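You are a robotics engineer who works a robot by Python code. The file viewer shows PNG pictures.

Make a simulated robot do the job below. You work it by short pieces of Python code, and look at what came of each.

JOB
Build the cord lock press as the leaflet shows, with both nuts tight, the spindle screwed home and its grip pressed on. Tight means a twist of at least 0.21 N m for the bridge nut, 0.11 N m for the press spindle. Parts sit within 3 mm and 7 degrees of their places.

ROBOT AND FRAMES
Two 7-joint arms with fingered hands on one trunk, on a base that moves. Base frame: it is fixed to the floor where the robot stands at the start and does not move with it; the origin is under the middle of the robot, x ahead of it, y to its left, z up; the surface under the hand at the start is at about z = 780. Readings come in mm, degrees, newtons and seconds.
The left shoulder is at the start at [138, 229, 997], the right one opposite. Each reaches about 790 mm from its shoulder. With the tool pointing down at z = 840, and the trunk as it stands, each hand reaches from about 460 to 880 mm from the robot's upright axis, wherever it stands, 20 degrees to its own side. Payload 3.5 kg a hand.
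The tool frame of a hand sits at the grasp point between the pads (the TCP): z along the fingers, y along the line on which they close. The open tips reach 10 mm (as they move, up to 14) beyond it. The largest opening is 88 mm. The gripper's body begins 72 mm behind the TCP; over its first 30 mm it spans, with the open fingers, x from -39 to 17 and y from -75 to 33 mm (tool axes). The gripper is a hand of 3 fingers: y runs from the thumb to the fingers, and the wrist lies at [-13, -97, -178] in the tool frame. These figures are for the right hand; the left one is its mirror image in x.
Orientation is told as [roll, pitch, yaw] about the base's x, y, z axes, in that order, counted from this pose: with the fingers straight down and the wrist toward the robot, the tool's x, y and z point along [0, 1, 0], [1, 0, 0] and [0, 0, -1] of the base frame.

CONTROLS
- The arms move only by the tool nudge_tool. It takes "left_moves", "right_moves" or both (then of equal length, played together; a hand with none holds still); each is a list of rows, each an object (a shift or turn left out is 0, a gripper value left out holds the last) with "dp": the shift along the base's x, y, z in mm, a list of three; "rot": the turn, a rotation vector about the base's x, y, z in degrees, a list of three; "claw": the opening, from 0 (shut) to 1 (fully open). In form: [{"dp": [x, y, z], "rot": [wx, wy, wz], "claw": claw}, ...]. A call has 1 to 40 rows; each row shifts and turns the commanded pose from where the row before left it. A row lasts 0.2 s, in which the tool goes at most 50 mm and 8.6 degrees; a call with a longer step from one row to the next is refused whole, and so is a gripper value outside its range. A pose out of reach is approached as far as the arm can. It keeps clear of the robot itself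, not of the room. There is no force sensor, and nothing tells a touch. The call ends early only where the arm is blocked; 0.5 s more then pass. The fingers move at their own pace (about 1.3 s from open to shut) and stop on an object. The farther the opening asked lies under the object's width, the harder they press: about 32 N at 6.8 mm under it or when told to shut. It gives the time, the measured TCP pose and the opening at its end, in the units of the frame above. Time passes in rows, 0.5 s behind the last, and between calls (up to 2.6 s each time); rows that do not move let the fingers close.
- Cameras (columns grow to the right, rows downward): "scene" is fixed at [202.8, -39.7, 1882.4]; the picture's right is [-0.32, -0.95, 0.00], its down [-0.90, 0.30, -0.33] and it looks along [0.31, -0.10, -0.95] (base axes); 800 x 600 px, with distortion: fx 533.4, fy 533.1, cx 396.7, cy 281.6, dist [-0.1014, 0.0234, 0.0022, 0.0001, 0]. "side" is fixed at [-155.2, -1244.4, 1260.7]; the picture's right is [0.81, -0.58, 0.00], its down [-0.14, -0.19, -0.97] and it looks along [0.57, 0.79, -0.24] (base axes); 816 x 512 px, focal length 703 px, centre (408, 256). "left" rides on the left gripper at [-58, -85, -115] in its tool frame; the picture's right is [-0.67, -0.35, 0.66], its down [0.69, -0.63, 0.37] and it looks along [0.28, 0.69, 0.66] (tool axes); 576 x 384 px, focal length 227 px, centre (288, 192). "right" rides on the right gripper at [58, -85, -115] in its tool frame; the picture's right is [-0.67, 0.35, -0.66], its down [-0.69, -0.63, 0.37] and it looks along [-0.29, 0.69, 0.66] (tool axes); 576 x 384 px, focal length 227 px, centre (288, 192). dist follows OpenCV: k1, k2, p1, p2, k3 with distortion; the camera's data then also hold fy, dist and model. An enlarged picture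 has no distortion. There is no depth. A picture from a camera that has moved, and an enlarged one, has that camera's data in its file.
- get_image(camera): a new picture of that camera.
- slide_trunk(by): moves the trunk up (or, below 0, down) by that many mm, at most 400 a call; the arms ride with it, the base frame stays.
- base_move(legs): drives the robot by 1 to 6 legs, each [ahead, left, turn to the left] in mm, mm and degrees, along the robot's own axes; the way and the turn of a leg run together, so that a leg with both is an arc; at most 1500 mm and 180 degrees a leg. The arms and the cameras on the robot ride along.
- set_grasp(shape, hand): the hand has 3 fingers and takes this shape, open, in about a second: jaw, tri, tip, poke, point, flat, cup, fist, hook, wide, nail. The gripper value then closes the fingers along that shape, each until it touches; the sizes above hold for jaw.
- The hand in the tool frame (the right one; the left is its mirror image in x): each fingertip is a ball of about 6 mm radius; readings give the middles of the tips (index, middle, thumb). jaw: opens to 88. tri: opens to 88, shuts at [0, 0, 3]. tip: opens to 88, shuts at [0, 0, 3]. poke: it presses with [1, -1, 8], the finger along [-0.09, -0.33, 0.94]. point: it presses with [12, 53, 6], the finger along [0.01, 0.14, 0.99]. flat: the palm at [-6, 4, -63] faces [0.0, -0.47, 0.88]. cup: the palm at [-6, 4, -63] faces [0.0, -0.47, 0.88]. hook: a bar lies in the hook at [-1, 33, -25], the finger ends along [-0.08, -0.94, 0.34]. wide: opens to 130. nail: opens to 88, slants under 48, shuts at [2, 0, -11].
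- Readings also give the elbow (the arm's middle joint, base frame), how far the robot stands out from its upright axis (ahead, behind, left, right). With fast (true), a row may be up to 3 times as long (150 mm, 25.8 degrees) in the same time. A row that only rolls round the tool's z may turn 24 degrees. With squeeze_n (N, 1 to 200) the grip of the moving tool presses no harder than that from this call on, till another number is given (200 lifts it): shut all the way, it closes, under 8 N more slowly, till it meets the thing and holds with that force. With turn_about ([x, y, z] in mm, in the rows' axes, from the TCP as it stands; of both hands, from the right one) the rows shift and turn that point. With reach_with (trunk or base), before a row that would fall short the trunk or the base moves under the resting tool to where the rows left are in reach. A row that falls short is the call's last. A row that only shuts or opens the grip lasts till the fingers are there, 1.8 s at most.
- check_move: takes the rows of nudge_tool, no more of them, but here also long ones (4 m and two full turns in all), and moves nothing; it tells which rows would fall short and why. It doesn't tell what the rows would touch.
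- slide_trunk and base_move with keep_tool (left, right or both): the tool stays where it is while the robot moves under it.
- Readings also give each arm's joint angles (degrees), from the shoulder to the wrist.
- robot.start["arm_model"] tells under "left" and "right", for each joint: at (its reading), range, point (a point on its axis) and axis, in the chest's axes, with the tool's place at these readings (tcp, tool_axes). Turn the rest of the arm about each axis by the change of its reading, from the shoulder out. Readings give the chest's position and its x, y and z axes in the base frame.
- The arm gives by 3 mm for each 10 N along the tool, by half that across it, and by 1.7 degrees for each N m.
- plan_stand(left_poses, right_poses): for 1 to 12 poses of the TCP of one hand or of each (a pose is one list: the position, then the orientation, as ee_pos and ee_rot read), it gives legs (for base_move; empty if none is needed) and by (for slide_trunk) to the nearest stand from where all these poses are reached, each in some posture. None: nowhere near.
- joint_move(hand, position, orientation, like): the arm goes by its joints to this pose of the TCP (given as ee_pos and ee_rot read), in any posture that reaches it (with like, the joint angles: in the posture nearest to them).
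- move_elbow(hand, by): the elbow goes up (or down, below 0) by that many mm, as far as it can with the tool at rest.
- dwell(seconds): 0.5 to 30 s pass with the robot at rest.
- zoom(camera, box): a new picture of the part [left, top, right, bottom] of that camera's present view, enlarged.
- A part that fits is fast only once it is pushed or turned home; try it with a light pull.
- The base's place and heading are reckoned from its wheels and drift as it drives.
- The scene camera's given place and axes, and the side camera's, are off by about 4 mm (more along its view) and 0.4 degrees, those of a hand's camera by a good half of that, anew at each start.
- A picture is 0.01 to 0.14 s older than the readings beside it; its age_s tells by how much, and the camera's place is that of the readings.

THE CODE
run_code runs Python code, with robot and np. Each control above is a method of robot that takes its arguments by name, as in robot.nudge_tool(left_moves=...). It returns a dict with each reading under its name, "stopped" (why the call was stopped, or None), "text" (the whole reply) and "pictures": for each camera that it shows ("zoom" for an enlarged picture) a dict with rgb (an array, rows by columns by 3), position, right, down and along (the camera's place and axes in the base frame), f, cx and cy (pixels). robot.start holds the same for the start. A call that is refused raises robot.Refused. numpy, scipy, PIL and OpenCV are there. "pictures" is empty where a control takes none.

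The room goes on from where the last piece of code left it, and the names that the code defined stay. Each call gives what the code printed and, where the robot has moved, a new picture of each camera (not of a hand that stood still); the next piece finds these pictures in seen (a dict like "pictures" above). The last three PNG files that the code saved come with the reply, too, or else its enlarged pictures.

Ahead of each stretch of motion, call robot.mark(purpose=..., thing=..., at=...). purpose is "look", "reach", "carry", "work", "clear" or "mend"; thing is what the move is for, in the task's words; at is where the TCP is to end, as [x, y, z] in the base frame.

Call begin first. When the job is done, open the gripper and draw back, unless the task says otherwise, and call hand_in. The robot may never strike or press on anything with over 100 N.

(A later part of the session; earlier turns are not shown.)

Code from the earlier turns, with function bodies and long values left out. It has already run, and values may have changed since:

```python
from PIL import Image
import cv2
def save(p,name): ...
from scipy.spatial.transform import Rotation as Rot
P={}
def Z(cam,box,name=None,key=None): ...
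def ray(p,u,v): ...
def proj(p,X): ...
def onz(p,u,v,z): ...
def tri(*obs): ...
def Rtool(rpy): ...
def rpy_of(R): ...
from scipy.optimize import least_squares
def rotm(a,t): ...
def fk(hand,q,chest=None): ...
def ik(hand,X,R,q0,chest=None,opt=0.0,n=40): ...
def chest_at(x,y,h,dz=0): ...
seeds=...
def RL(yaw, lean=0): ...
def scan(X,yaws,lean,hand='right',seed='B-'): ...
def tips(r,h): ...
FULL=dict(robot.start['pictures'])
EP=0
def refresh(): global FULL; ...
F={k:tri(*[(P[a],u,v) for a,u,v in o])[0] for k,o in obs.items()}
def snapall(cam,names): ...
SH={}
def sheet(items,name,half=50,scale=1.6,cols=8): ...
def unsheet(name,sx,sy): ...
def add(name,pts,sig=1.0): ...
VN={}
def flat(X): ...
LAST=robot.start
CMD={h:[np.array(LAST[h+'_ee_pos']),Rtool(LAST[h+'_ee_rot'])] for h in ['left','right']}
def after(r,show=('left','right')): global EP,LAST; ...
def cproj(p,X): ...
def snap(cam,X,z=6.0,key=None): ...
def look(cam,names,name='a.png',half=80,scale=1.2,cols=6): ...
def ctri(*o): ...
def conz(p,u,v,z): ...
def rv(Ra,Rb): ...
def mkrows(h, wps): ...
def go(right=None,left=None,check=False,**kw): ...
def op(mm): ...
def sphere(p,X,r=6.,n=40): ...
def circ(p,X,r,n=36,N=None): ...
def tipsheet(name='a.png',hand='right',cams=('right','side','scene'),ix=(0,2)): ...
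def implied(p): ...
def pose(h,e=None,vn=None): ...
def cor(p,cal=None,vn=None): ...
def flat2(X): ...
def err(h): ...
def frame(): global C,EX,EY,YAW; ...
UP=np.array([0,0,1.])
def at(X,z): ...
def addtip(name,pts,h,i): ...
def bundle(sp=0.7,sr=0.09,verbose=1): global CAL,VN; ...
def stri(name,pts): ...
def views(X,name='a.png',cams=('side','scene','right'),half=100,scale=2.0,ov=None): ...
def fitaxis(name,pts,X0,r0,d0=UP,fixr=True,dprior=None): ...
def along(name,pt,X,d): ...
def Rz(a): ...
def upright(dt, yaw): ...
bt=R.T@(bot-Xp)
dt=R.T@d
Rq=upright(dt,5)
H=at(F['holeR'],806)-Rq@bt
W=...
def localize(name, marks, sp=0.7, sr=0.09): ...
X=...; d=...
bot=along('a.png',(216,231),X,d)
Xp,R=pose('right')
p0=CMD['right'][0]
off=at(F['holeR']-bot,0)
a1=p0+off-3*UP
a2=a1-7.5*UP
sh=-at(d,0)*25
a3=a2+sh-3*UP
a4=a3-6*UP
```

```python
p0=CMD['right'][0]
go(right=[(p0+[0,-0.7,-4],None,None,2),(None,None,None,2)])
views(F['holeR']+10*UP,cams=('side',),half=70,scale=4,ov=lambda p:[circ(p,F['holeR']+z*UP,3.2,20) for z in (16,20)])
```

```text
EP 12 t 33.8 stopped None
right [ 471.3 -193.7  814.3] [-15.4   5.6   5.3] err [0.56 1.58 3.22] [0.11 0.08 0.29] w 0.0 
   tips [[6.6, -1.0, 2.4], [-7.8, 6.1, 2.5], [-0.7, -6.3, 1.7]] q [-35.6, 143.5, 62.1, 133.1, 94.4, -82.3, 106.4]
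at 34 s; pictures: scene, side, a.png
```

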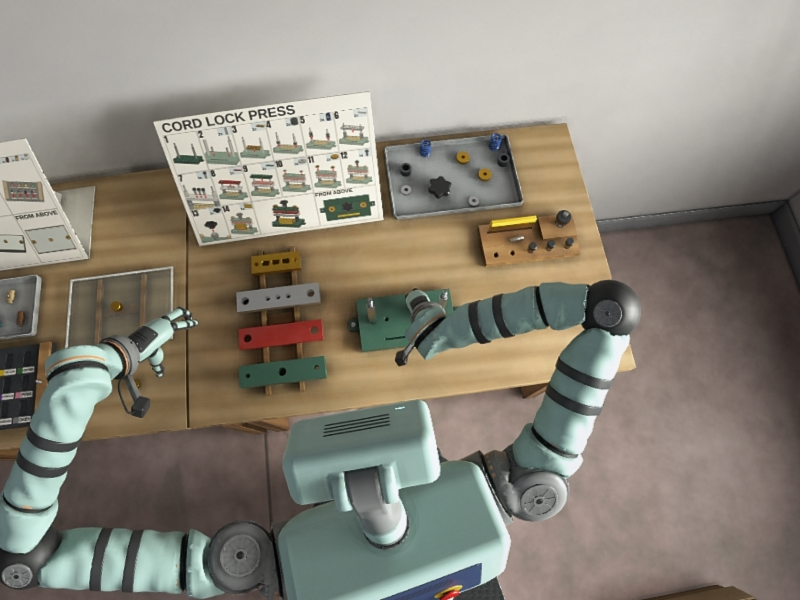

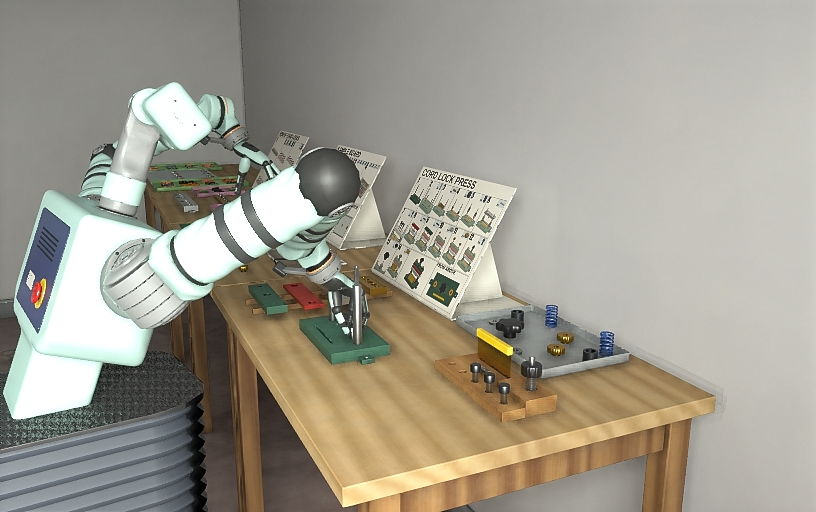

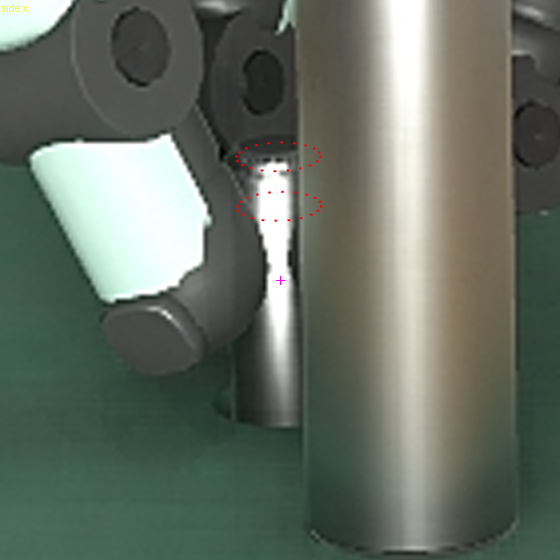

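```python
p=Z('scene',[200,115,333,215],None,'Lf1')
im=Image.fromarray(p['rgb']);im.crop((180,130,480,330)).resize((1200,800),Image.BICUBIC).save('a.png')
p=Z('scene',[160,150,293,250],None,'Lf2')
im=Image.fromarray(p['rgb']);im.crop((130,130,430,380)).resize((1080,900),Image.BICUBIC).save('b.png')
save(snap('scene',[680,75,805],key='Sbr'),'c.png')
```

```text
at 34 s; pictures: a.png, b.png, c.png
```

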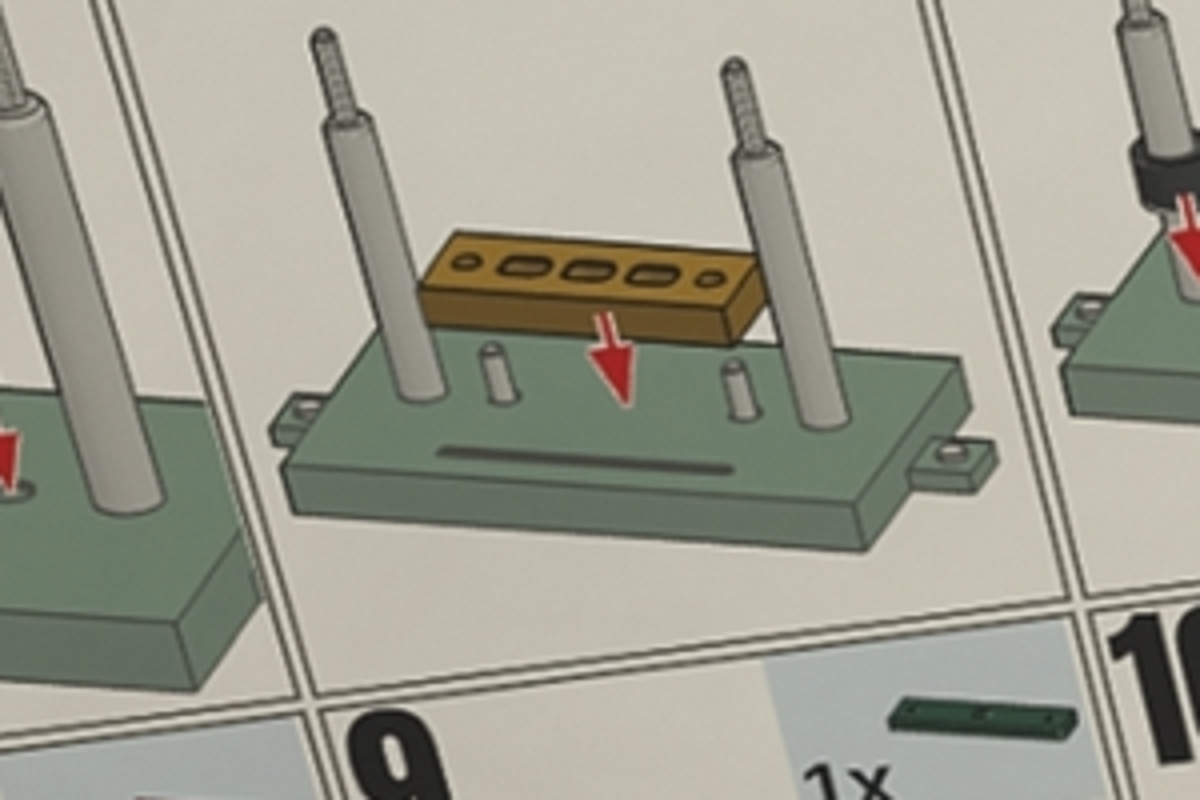

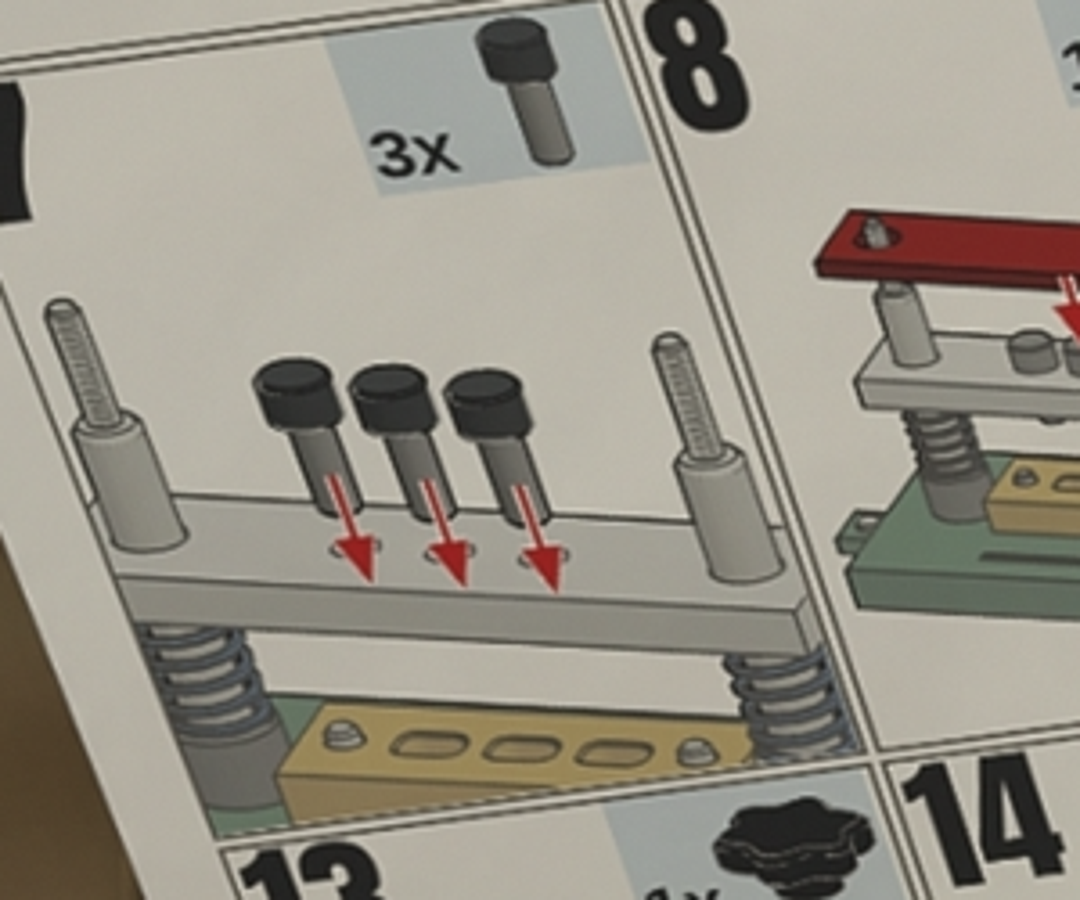

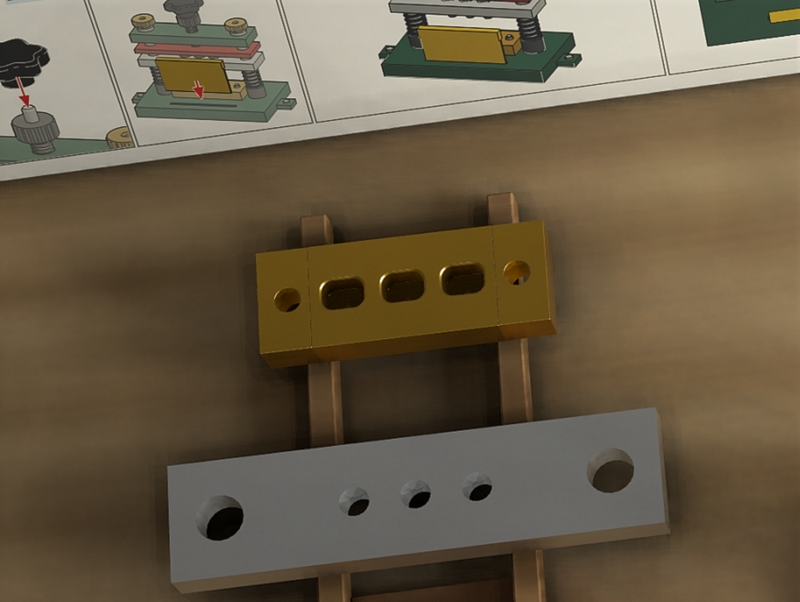

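```python
seeds['A-']=[-30,115,55,112,95,-55,50]
for sd in ['A-','B-']:
    print(sd)
    scan([571.5,-447,803],[85,75],-15,seed=sd);scan([535,-405,803],[-11],0,seed=sd);scan([524,-403,800],[79,69],-52,seed=sd);scan([488,-114,820],[-11,5,20],38,seed=sd)
for pts in [[('Sp',228,449),('Dp',134,207)]]:
    print(ctri(*pts))
print(conz('Sp',215,349,796),conz('Sp',794,379,796),conz('Sp',286,390,796),conz('Sp',185,217,796))
views(np.array([571.5,-447.3,800]),cams=('scene','side','right'),half=70,scale=3,ov=lambda p:[cproj(p,np.linspace([572.8,-431.1,800],[570.1,-463.4,800],9))])
```

```text
A-
   [571.5, -447, 803] yaw 85 lean -15 [-66 125  75  67 164 -78 -87] e57 m0 [ 254. -490. 1055.]
   [571.5, -447, 803] yaw 75 lean -15 [-66 122  71  74 164 -66 -81] e27 m0 [ 238. -498. 1054.]
   [535, -405, 803] yaw -11 lean 0 [-23 112  35 115  85 -56  74] e0 m29 [ 188. -517. 1062.]
   [524, -403, 800] yaw 79 lean -52 [-19  85  31 117 119 -30 -89] e0 m27 [  99. -541.  957.]
   [524, -403, 800] yaw 69 lean -52 [-29  91  36 123  81 -18 -49] e0 m21 [ 105. -541.  993.]
   [488, -114, 820] yaw -11 lean 38 [-48 134  63 138  45 -49 156] e0 m6 [ 288. -454. 1086.]
   [488, -114, 820] yaw 5 lean 38 [-42 133  54 131  44 -23 131] e0 m13 [ 278. -458. 1095.]
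   [488, -114, 820] yaw 20 lean 38 [-42 134  52 123 112  -9  46] e0 m13 [ 282. -454. 1095.]
B-
   [571.5, -447, 803] yaw 85 lean -15 [  45   76   -2   76  142 -107  -52] e0 m22 [ 253. -510.  908.]
   [571.5, -447, 803] yaw 75 lean -15 [ 40  83  -6  82 139 -90 -51] e0 m25 [ 230. -523.  934.]
   [535, -405, 803] yaw -11 lean 0 [ 78 110 -66 121  83 -57  75] e0 m23 [ 189. -521. 1059.]
   [524, -403, 800] yaw 79 lean -52 [ 40 123 -54 121  48  22 -28] e0 m23 [ 160. -504. 1107.]
   [524, -403, 800] yaw 69 lean -52 [ 105  122 -110  127    8   -2   20] e0 m17 [ 127. -524. 1059.]
   [488, -114, 820] yaw -11 lean 38 [ 68  78 -46 144  62 -76 137] e8 m0 [ 300. -491.  942.]
   [488, -114, 820] yaw 5 lean 38 [ 67  84 -45 138  71 -53 106] e0 m6 [ 282. -503.  960.]
   [488, -114, 820] yaw 20 lean 38 [ 65  82 -42 130  94 -46  71] e0 m14 [ 283. -502.  952.]
(array([ 537.144, -359.747,  794.94 ]), [0.06, 0.06])
[ 575.706 -369.783  796.   ] [ 494.983 -570.588  796.   ] [ 551.771 -388.752  796.   ] [ 630.058 -379.217  796.   ]
at 34 s; pictures: a.png
```

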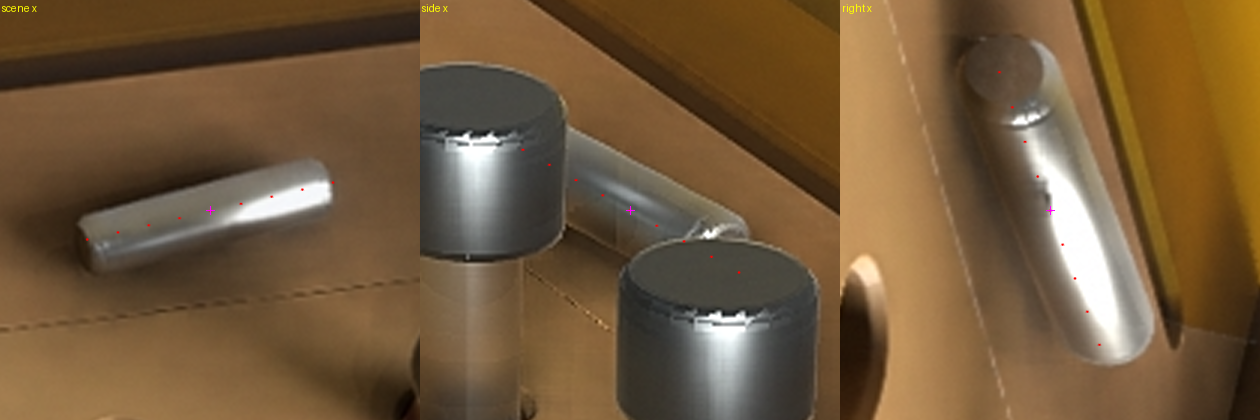

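```python
X,d=fitaxis('a.png',[(100,211),(305,158),(105,272),(325,211),(580,134),(720,209),(570,216),(620,246),(965,95),(1075,345),(1060,62),(1150,305)],np.array([571.5,-447.3,800]),3.95,d0=[0.08,1,0])
e1=along('a.png',(1003,71),X,d);print(e1,along('a.png',(84,243),X,d),along('a.png',(332,182),X,d))
dP=d.copy();dP[2]=0;dP/=np.linalg.norm(dP);cP=(along('a.png',(84,243),X,d)+along('a.png',(332,182),X,d))/2;yP=np.degrees(np.arctan2(dP[1],dP[0]));print(cP,yP)
p0=CMD['right'][0];Re=RL(yP,-15)
W=dict(right=[(None,None,op(24),5),(p0+15*UP+2*EY,None,None,15),(at(p0+15*EY,900),None,None,35),(at(p0+20*EY+10*EX,965),None,None,40),(np.array([520,-250,965.]),RL(30,-15),op(50),45),(np.array([560,-420,900.]),RL(70,-15),1,45),(at(cP,870),Re,None,25)])
go(**W,check=True)
W2=dict(right=W['right']+[(at(cP,803),Re,None,25),(at(cP,840),Re,None,25),(np.array([545,-405,835.]),RL(10,-10),None,25),(np.array([535,-405,803.]),RL(-11,0),None,25),(np.array([535,-405,850.]),RL(-11,0),None,25),(np.array([500,-400,840.]),RL(70,-45),None,25),(np.array([524,-403,800.]),RL(79,-52),None,25)])
a=mkrows('right',W2['right'])[0]
def checkw(h,wps):
    p,R=CMD[h];rows=[]
    for w in wps:
        X=p if w[0] is None else np.array(w[0],float);R2=R if w[1] is None else w[1]
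        rows.append({'dp':[float(x) for x in X-p],'rot':[float(x) for x in rv(R,R2)]});p,R=X,R2
    print(robot.check_move(**{h+'_moves':rows})['text'].split('\n'+h+' fing')[0])
checkw('right',W2['right'])
```

```text
axis [ 570.716 -447.237  801.398] [ 0.047  0.999 -0.001] tilt 90.0 r 3.64 res [ 0.17 -0.07  0.1  -0.12 -0.4  -0.54  0.14  0.41  0.   -0.7   0.5   0.19]
[ 571.593 -428.656  801.386] [ 571.531 -429.973  801.387] [ 569.981 -462.815  801.408]
[ 570.756 -446.394  801.398] 87.29891822162404
20 rows: right hand would fall short: row 19, 20 (row 19: joint 1, 5 at its end (1 is at the shoulder); short by 8.0 mm and 3.0 degrees; another posture of the arm reaches the last pose; with reach_with the robot looks for a place from which the rows are in reach)
right hand would fall short: row 7, 8, 9, 10 (row 7: joint 1, 5 at its end (1 is at the shoulder); short by 22.0 mm and 9.0 degrees; another posture of the arm reaches the last pose; with reach_with the robot looks for a place from which the rows are in reach)
at 34 s; pictures: scene, side
```

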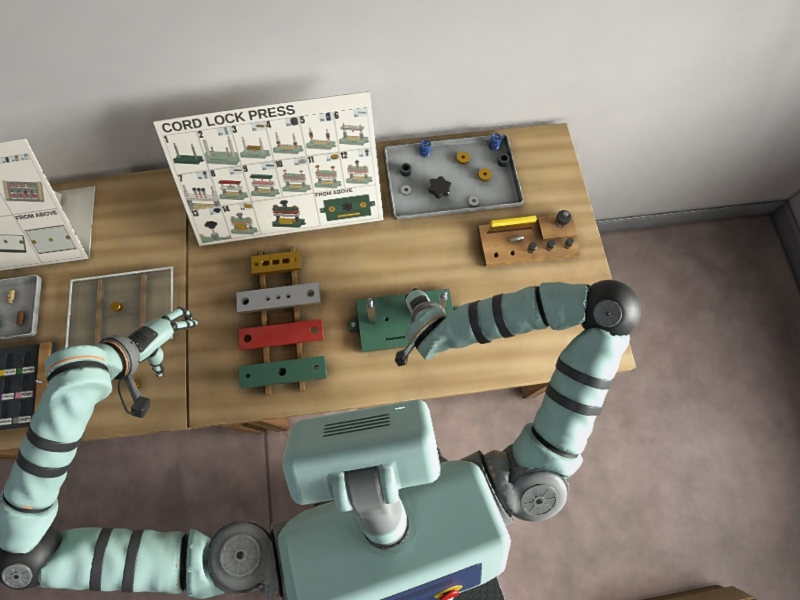

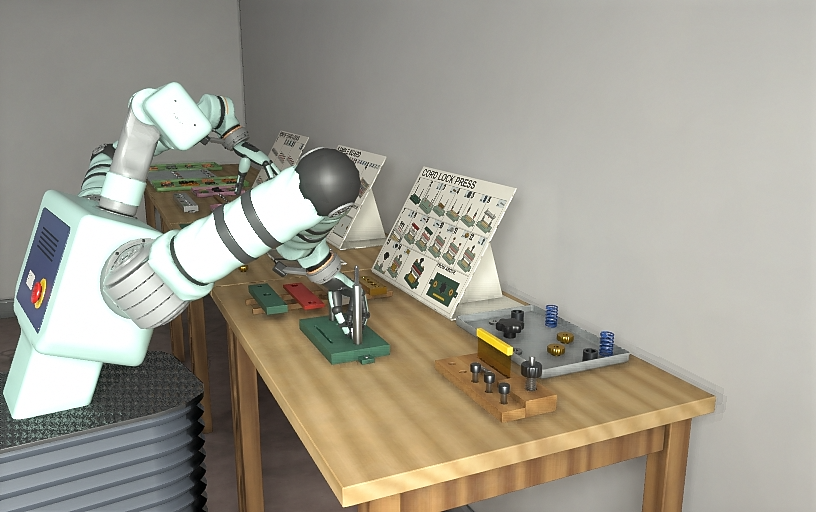

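```python
robot.mark(purpose='clear',thing='dowel pin',at=[520,-300,965])
p0=CMD['right'][0]
go(right=[(p0+[0,0,2],None,op(24),5),(p0+17*UP+2*EY,None,None,15),(at(p0+15*EY,900),None,None,35),(at(p0+20*EY+10*EX,965),None,None,40),(np.array([530,-290,965.]),RL(25,-15),op(60),45)])
robot.mark(purpose='mend',thing='fallen dowel pin',at=[571,-447,803])
Re=RL(85.5,-15);X=at(cP,915)
q,e,mg,el=ik('right',X,Re,[45,76,-2,76,142,-107,-52],None,opt=20);print(q,e,mg,el)
def jm(h,X,R,q):
    r=robot.joint_move(hand=h,position=[float(a) for a in X],orientation=[float(a) for a in rpy_of(R)],like=[float(a) for a in q]);CMD[h]=[np.array(X,float),R];return after(r,[h])
jm('right',X,Re,q)
checkw('right',[(at(cP,803),Re),(at(cP,840),Re),(np.array([545,-405,835.]),RL(10,-10)),(np.array([535,-405,803.]),RL(-11,0)),(np.array([535,-405,850.]),RL(-11,0)),(np.array([500,-400,840.]),RL(70,-45)),(np.array([524,-403,800.]),RL(79,-52))])
```

```text
EP 13 t 36.6 stopped None
right [ 530.8 -290.2  966.9] [-14.7   0.   25.2] err [ 0.8 -0.2  1.9] [0.27 0.13 0.2 ] w 57.7 
   tips [[7.1, 35.3, 3.1], [-6.6, 36.0, 2.5], [0.2, -37.0, 1.8]] q [-30.3, 119.1, 75.5, 115.0, 114.4, -78.9, 43.8]
[  61.165   77.954    0.189   71.507  152.328 -128.907  -32.065] 6.059476163480858e-08 11.672093553268041 [ 283.414 -501.127  947.055]
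EP 14 t 39.2 stopped None
right [ 572.2 -446.6  915.3] [-14.8  -0.2  85.7] err [ 1.44 -0.21  0.3 ] [0.21 0.18 0.2 ] w 57.7 
   tips [[7.1, 35.3, 3.1], [-6.6, 36.0, 2.5], [0.2, -37.0, 1.8]] q [60.9, 79.2, 0.2, 72.3, 153.7, -128.5, -31.9]
every row is in reach
at 39 s; pictures: scene, right, side
```

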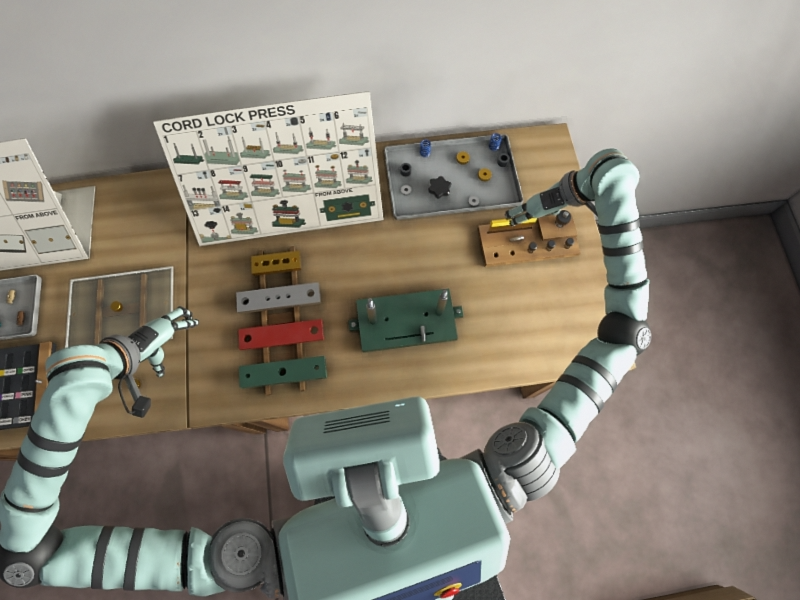

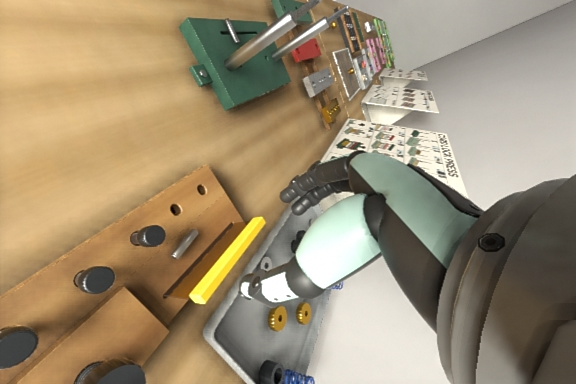

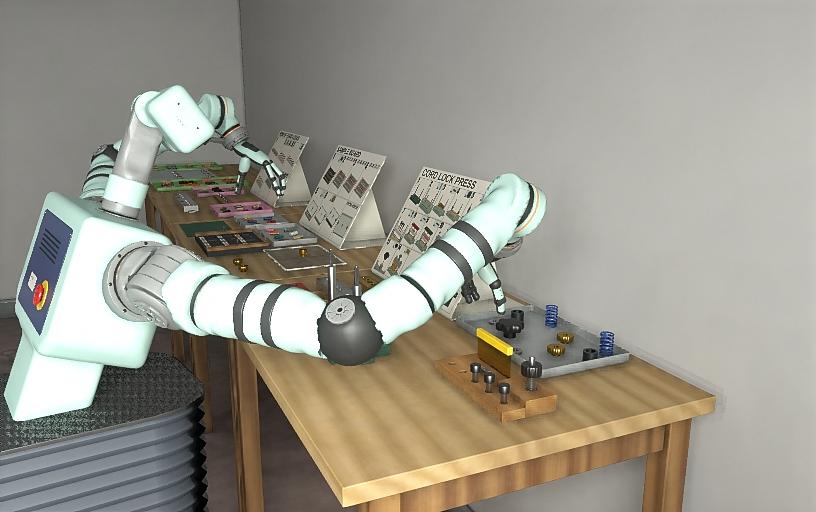

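```python
X=conz(dict(FULL['scene'],cam='scene',ep=EP),422,333,804.5);print(X)
save(snap('scene',X,key='Sp2'),'a.png');save(snap('right',X,key='Rp2'),'b.png');save(snap('left',X,key='Lp2'),'c.png')
```

```text
[ 435.751 -174.541  804.5  ]
at 39 s; pictures: a.png, b.png, c.png
```

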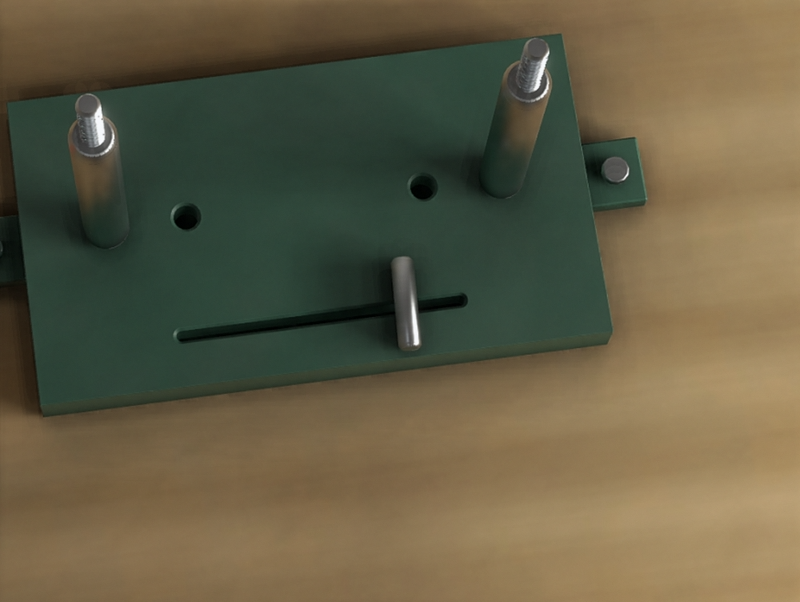

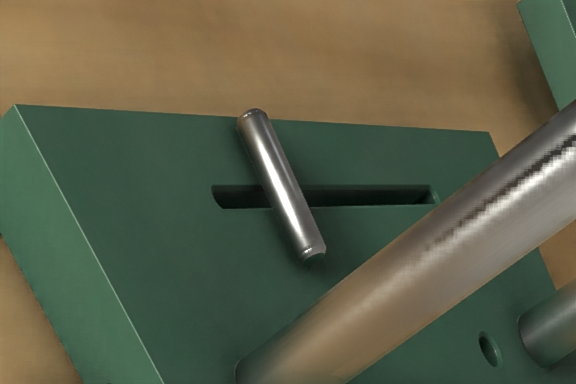

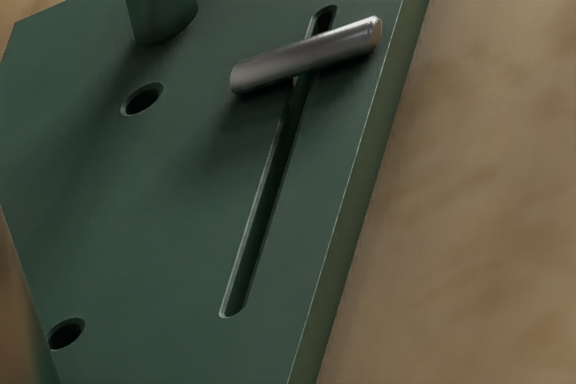

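```python
cP=np.array([571.0,-446.6,800.3])
r=robot.set_grasp(shape='nail',hand='right');after(r,['right'])
checkw('right',[(at(cP,803),Re)])
go(right=[(at(cP-6*EX,865),None,op(44),20),(at(cP-2*EX,830),None,None,15),(at(cP,818),None,None,6),(None,None,None,5)])
tp=tips(LAST,'right')
save(snap('right',cP+8*UP,3),'a.png');save(snap('side',cP+15*UP),'b.png');save(snap('scene',cP+15*UP),'c.png')
```

```text
EP 15 t 40.1 stopped None
right [ 572.6 -446.9  914.8] [-14.9  -0.3  85.6] err [ 1.84 -0.51 -0.2 ] [0.31 0.08 0.1 ] w 88.2 
   tips [[1.3, 48.8, 2.1], [-8.5, -3.1, -37.3], [-0.7, -50.2, 1.2]] q [60.8, 79.2, 0.4, 72.3, 153.6, -128.4, -31.9]
every row is in reach
EP 16 t 42.4 stopped None
right [ 570.6 -447.   818.8] [-14.9  -0.3  85.6] err [-0.4 -0.4  0.8] [0.31 0.08 0.1 ] w 44.2 
   tips [[-0.3, 28.2, -10.1], [-8.2, -3.1, -38.8], [-0.5, -29.0, -10.7]] q [46.5, 70.5, 8.3, 77.0, 141.2, -120.3, -41.8]
at 42 s; pictures: scene, right, side, a.png, b.png, c.png
```

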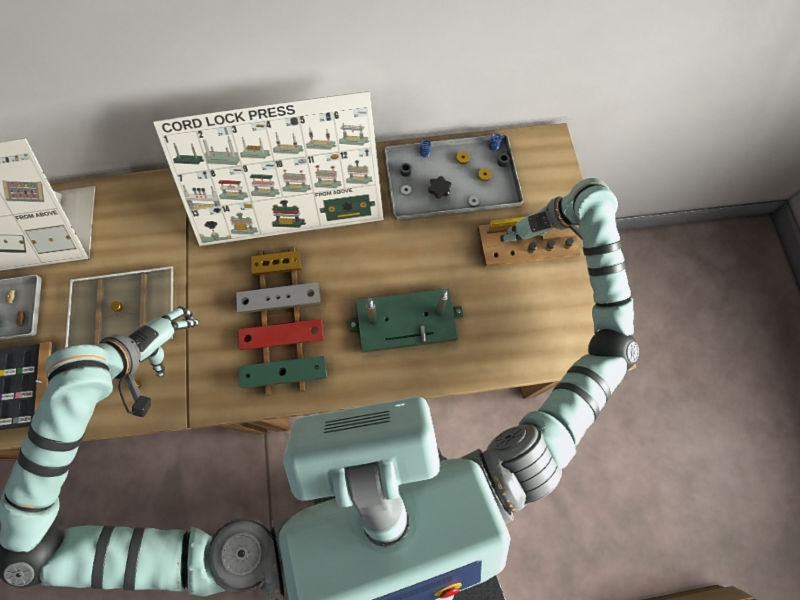

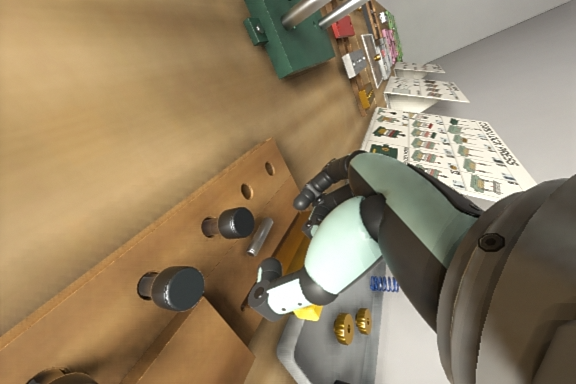

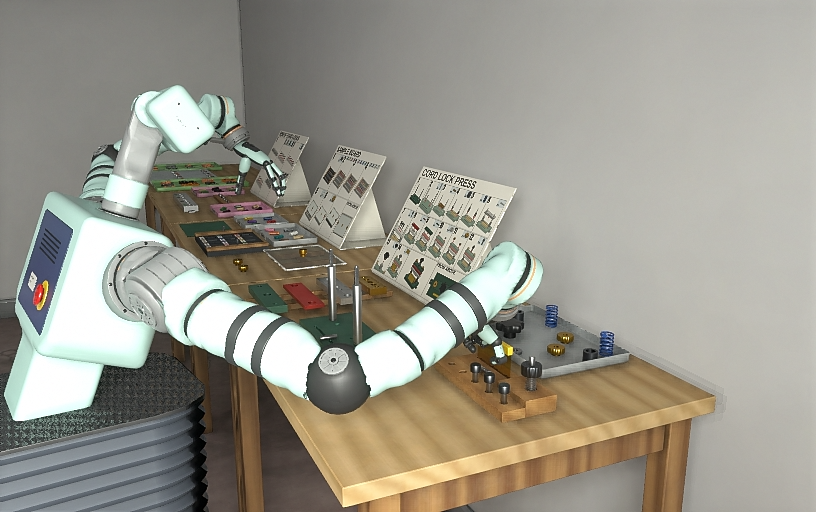

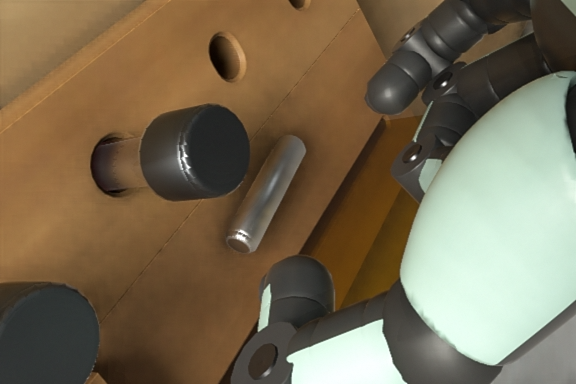

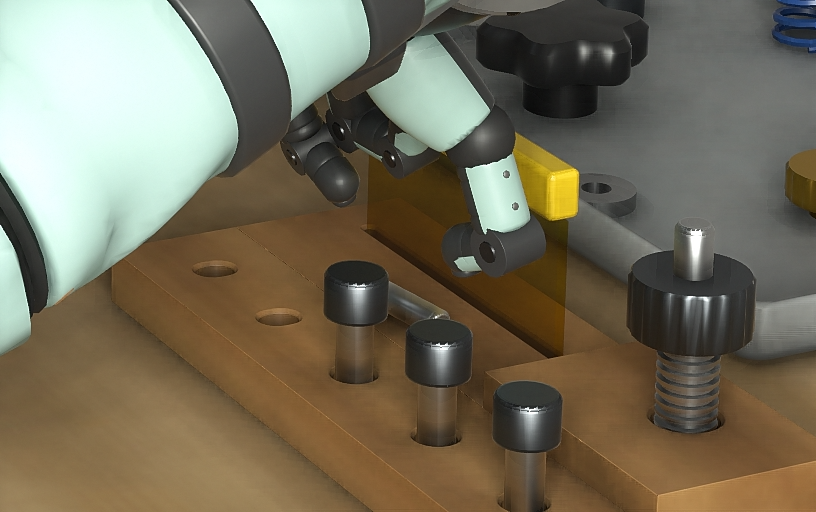

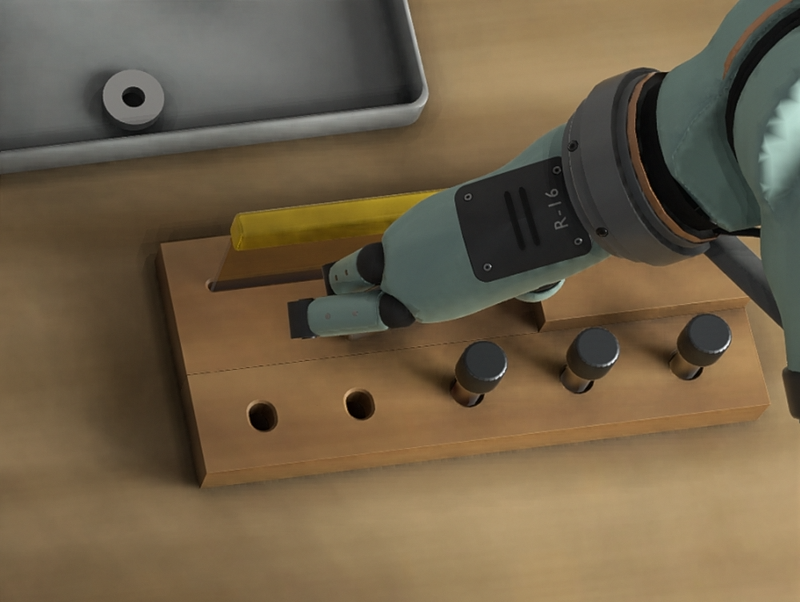

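```python
print(LAST['right_elbow'],LAST['chest position'])
look('right',['pu1','pu2','nutA','nutB'],'a.png',half=100,scale=1.5,cols=4)
it=[]
for c,i in [('side',0),('side',2),('right',0),('right',2)]:
    p=snap(c,tp[i]);it.append((p,cproj(p,tp[i]),c+' t',[sphere(p,tp[i])]))
sheet(it,'b.png',half=100,scale=1.6,cols=4)
views(cP,'c.png',cams=('right',),half=140,scale=2,ov=lambda p:[cproj(p,np.linspace([572.3,-430.6,800.3],[569.7,-462.6,800.3],9))])
```

```text
[261.5, -500.9, 887.6] [85.8, -0.6, 976.4]
at 42 s; pictures: a.png, b.png, c.png
```

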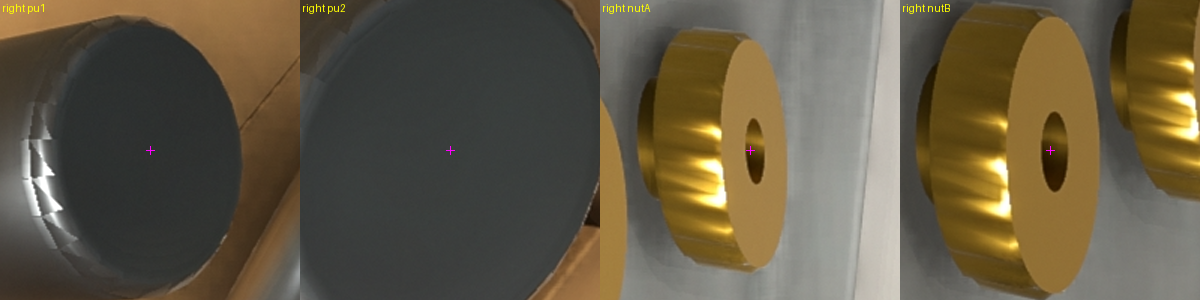

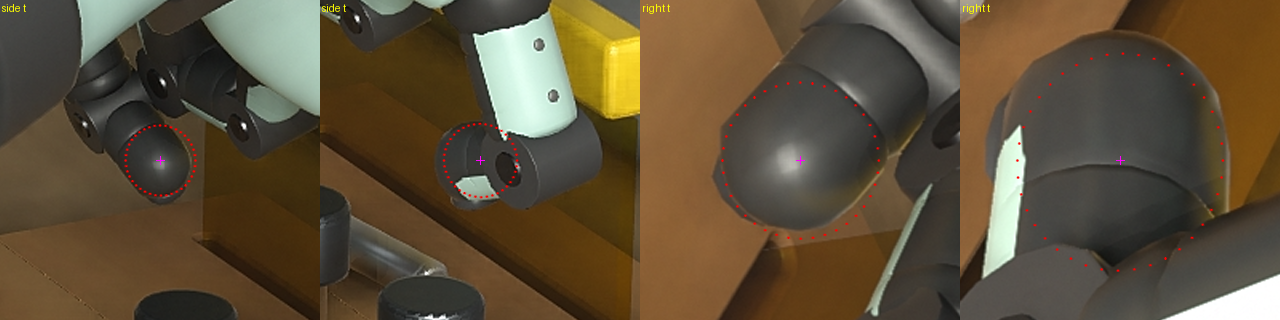

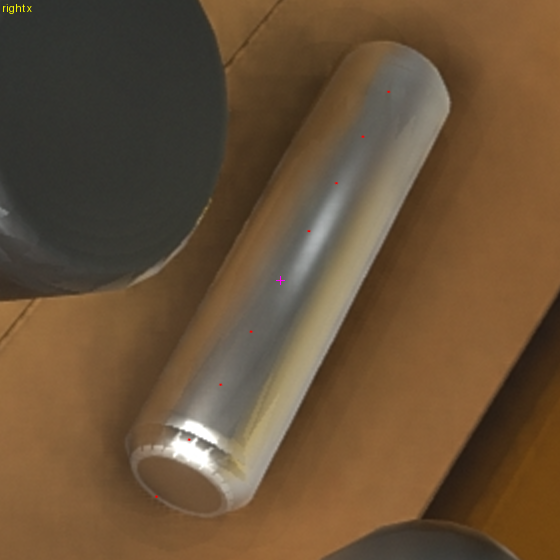

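```python
add('a.png',[(146,148)],sig=3);add('a.png',[(755,151),(1054,152)],sig=1.5);bundle(verbose=0);print(VN[('right',EP)],F['pu1'],F['nutA'])
pc=P['v_right'];ps=P['Sp']
o=[(pc,(130,432)),(pc,(345,58)),(pc,(252,495)),(pc,(449,110))]
sheet([(pc,cproj(pc,cP),'r x')],'c.png',half=140,scale=2,cols=1)
_,half,scale,cols=SH['c.png'];SH['c.png']=([(pc,SHc,'r x') for SHc in [SH['c.png'][0][0][1]]],half,scale,cols)
```

```text
[ 0.248  0.173 -0.242 -0.008  0.051  0.   ] [ 536.164 -464.665  825.976] [ 806.043 -410.125  800.046]
at 42 s; pictures: c.png
```

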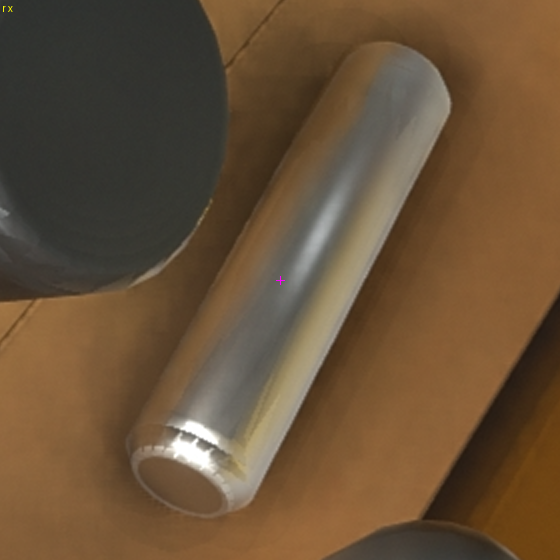

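```python
ps=snap('scene',cP);sc=P['Sp']
it=[(pc,SH['c.png'][0][0][1],'r x'),(sc,cproj(sc,cP),'s x')]
sheet(it,'c.png',half=140,scale=2,cols=2)
X,d=fitaxis('c.png',[(131,432),(346,58),(253,496),(450,110)]+[(560+280+(a-210)*2/3,280+(b-210)*2/3) for a,b in [(100-4,211+0),(305-4,158),(105-4,272),(325-4,211)]],cP,3.97,d0=[0.08,1,0],dprior=100)
e2=along('c.png',(180,486),X,d);print(e2,e2+16*d,np.degrees(np.arctan2(d[1],d[0])))
for z in (799.5,800,800.5): print(conz(*unsheet('c.png',180,486)[:3],z),conz(*unsheet('c.png',398,84)[:3],z))
```

```text
axis [ 570.031 -446.522  802.559] [ 0.077  0.997 -0.002] tilt 90.1 r 3.75 res [-0.09  0.18  0.33 -0.26 -0.34  0.16  0.41 -0.61]
[ 568.806 -462.437  802.584] [ 570.034 -446.485  802.559] 85.59954958030652
[ 571.615 -460.608  799.5  ] [ 573.436 -428.943  799.5  ]
[ 571.207 -460.894  800.   ] [ 573.019 -429.365  800.   ]
[ 570.798 -461.181  800.5  ] [ 572.603 -429.787  800.5  ]
at 42 s; pictures: c.png
```

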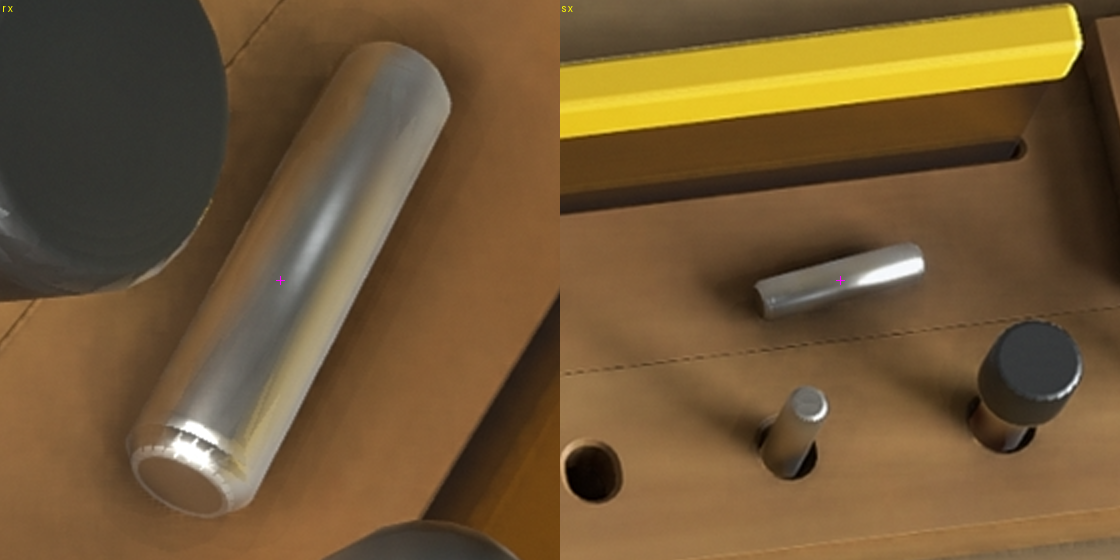

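```python
X,d=fitaxis('c.png',[(131,432),(346,58),(253,496),(450,110),(775,277),(905,243),(775,316),(918,278)],cP,3.97,d0=[0.08,1,0],dprior=100)
e2=along('c.png',(180,486),X,d);print(e2,e2+16*d,np.degrees(np.arctan2(d[1],d[0])))
F['rh1']=np.array([551.5,-388.7,796]);F['rh2']=np.array([544,-424.8,796.]);F['rFL']=np.array([537.1,-359.7,796])
it=[]
for c in ['scene','side','right']:
    for n in ['rh1','rh2','rFL']:
        p=snap(c,F[n]);it.append((p,cproj(p,F[n]),c+' '+n,[circ(p,F[n],6.3,20)] if n!='rFL' else []))
sheet(it,'a.png',half=70,scale=2,cols=3)
```

```text
axis [ 570.716 -446.577  801.674] [ 0.077  0.997 -0.001] tilt 90.1 r 3.7 res [-0.01  0.26  0.41 -0.2  -0.45  0.11  0.16 -0.55]
[ 569.529 -461.93   801.696] [ 570.762 -445.978  801.673] 85.57762723280868
at 42 s; pictures: a.png
```

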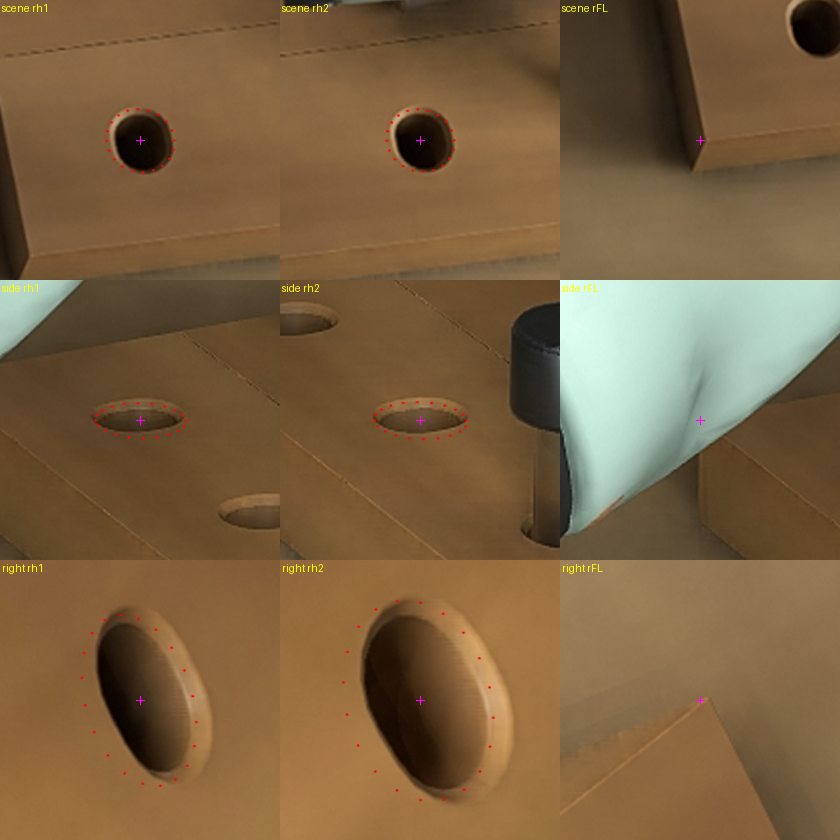

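```python
add('a.png',[(141,138),(138,415),(154,695),(421,137),(420,415),(437,698),(703,141),(709,698)],sig=1.5);bundle(verbose=0);print(F['rh1'],F['rh2'],F['rFL'],VN[('right',EP)])
zr=(F['rh1'][2]+F['rh2'][2])/2
a=conz(*unsheet('c.png',180,486)[:3],zr+4);b=conz(*unsheet('c.png',398,84)[:3],zr+4);dP=(b-a)/np.linalg.norm(b-a);cP=a+16*dP;print(a,b,cP,np.degrees(np.arctan2(dP[1],dP[0])))
e=err('right');print('err',e)
G=at(cP,zr+6.8)-Re@np.array([-0.4,-0.6,-10.4])-0.8*e;print(G)
checkw('right',[(G,Re)])
go(right=[(at(G,812),None,op(42),6),(G+5*UP,None,None,6),(G,None,None,2.5),(None,None,None,5)])
print(LAST['right_elbow'])
views(cP,cams=('side','right'),half=170,scale=1.8)
```

```text
[ 551.42  -388.482  796.958] [ 544.19  -424.621  796.896] [ 536.907 -359.929  796.795] [ 0.095  0.066 -0.247 -0.028  0.039  0.023]
[ 570.277 -461.543  800.927] [ 572.045 -430.278  800.927] [ 571.18  -445.568  800.927] 86.76430606459228
err [-0.305 -0.334  0.553]
[ 573.77  -444.884  793.135]
every row is in reach
EP 17 t 44.1 stopped None
right [ 573.6 -445.2  792.6] [-14.9  -0.4  85.5] err [-0.17 -0.32 -0.54] [0.41 0.07 0.  ] w 42.1 
   tips [[0.0, 27.2, -11.5], [-8.2, -3.1, -38.8], [-1.2, -27.7, -10.4]] q [45.3, 67.6, 8.6, 76.7, 137.6, -118.7, -44.4]
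[262.5, -494.6, 870.6]
at 44 s; pictures: scene, right, side, a.png
```

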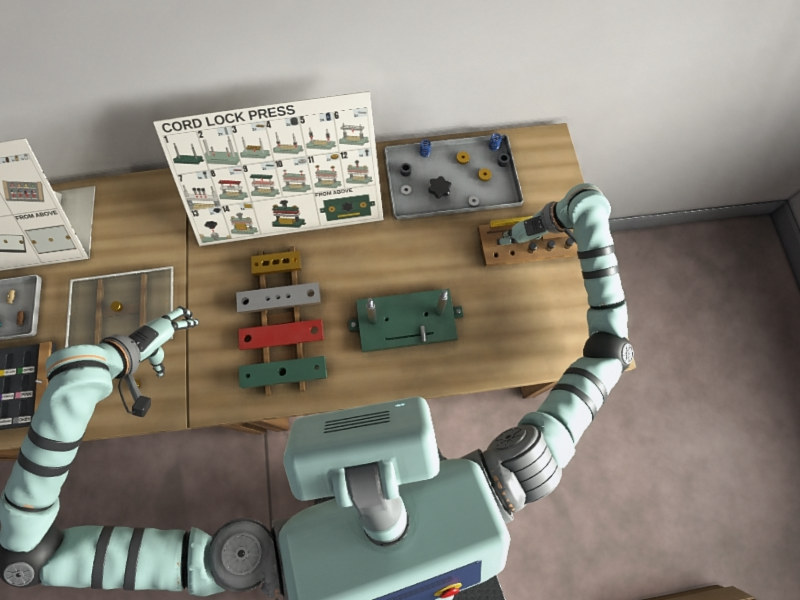

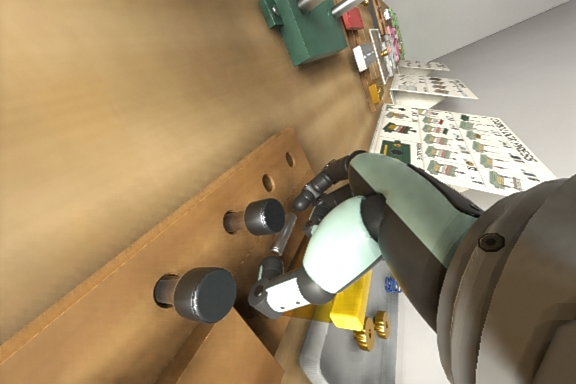

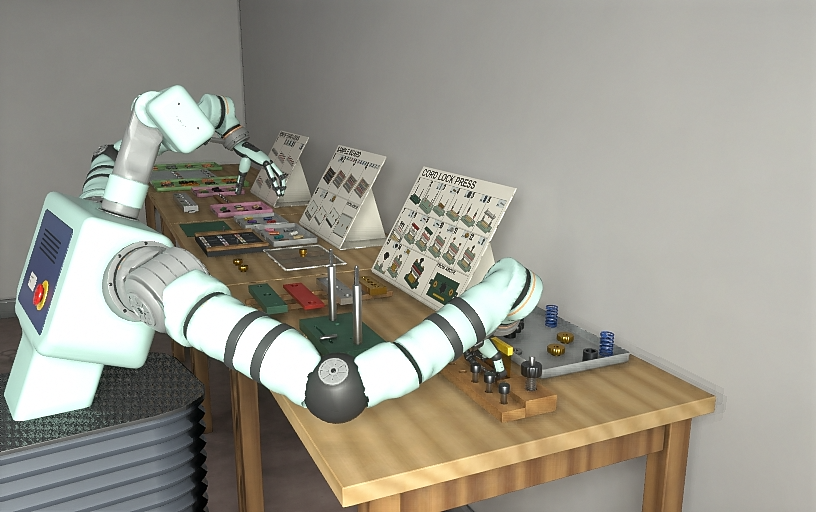

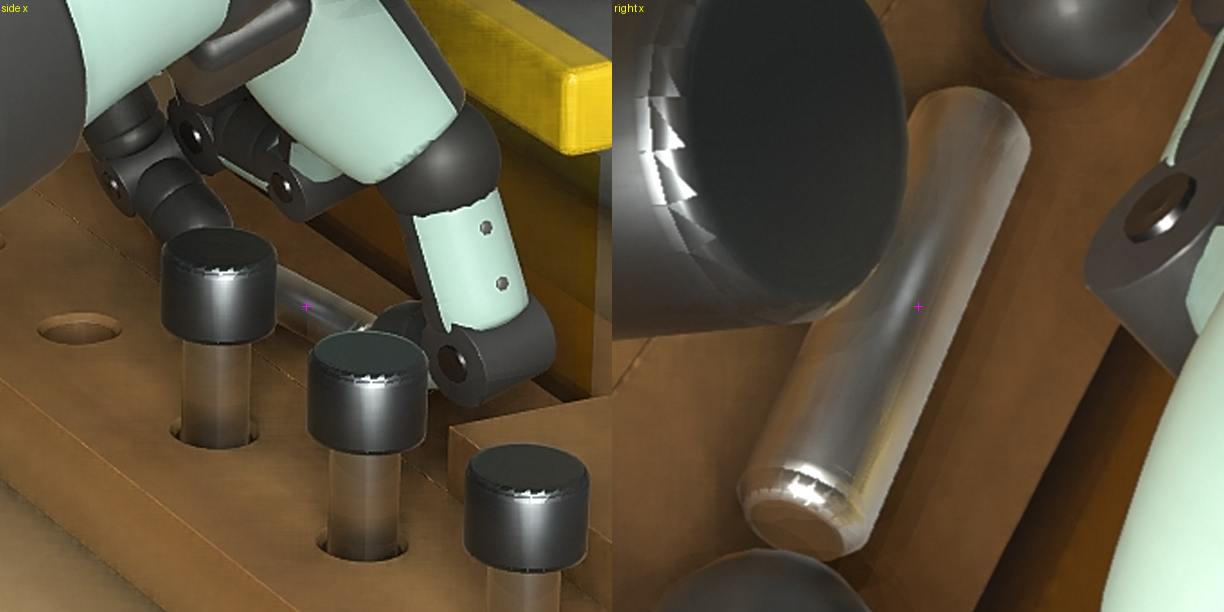

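```python
p0=CMD['right'][0]
go(right=[(p0-0.8*UP,None,None,3),(None,None,0,5),(None,None,None,5),(p0+7*UP,None,None,4),(None,None,None,5)],squeeze_n=5)
views(cP+7*UP,cams=('side','right'),half=170,scale=1.8)
```

```text
EP 18 t 46.8 stopped None
right [ 572.8 -445.   800.1] [-14.9  -0.3  85.5] err [-0.97 -0.12 -0.04] [0.31 0.08 0.  ] w 27.5 
   tips [[0.6, 18.1, -10.7], [-7.6, -2.7, -44.7], [1.7, -22.2, -11.0]] q [45.5, 68.4, 8.4, 77.2, 138.4, -118.8, -43.6]
at 47 s; pictures: scene, right, side, a.png
```

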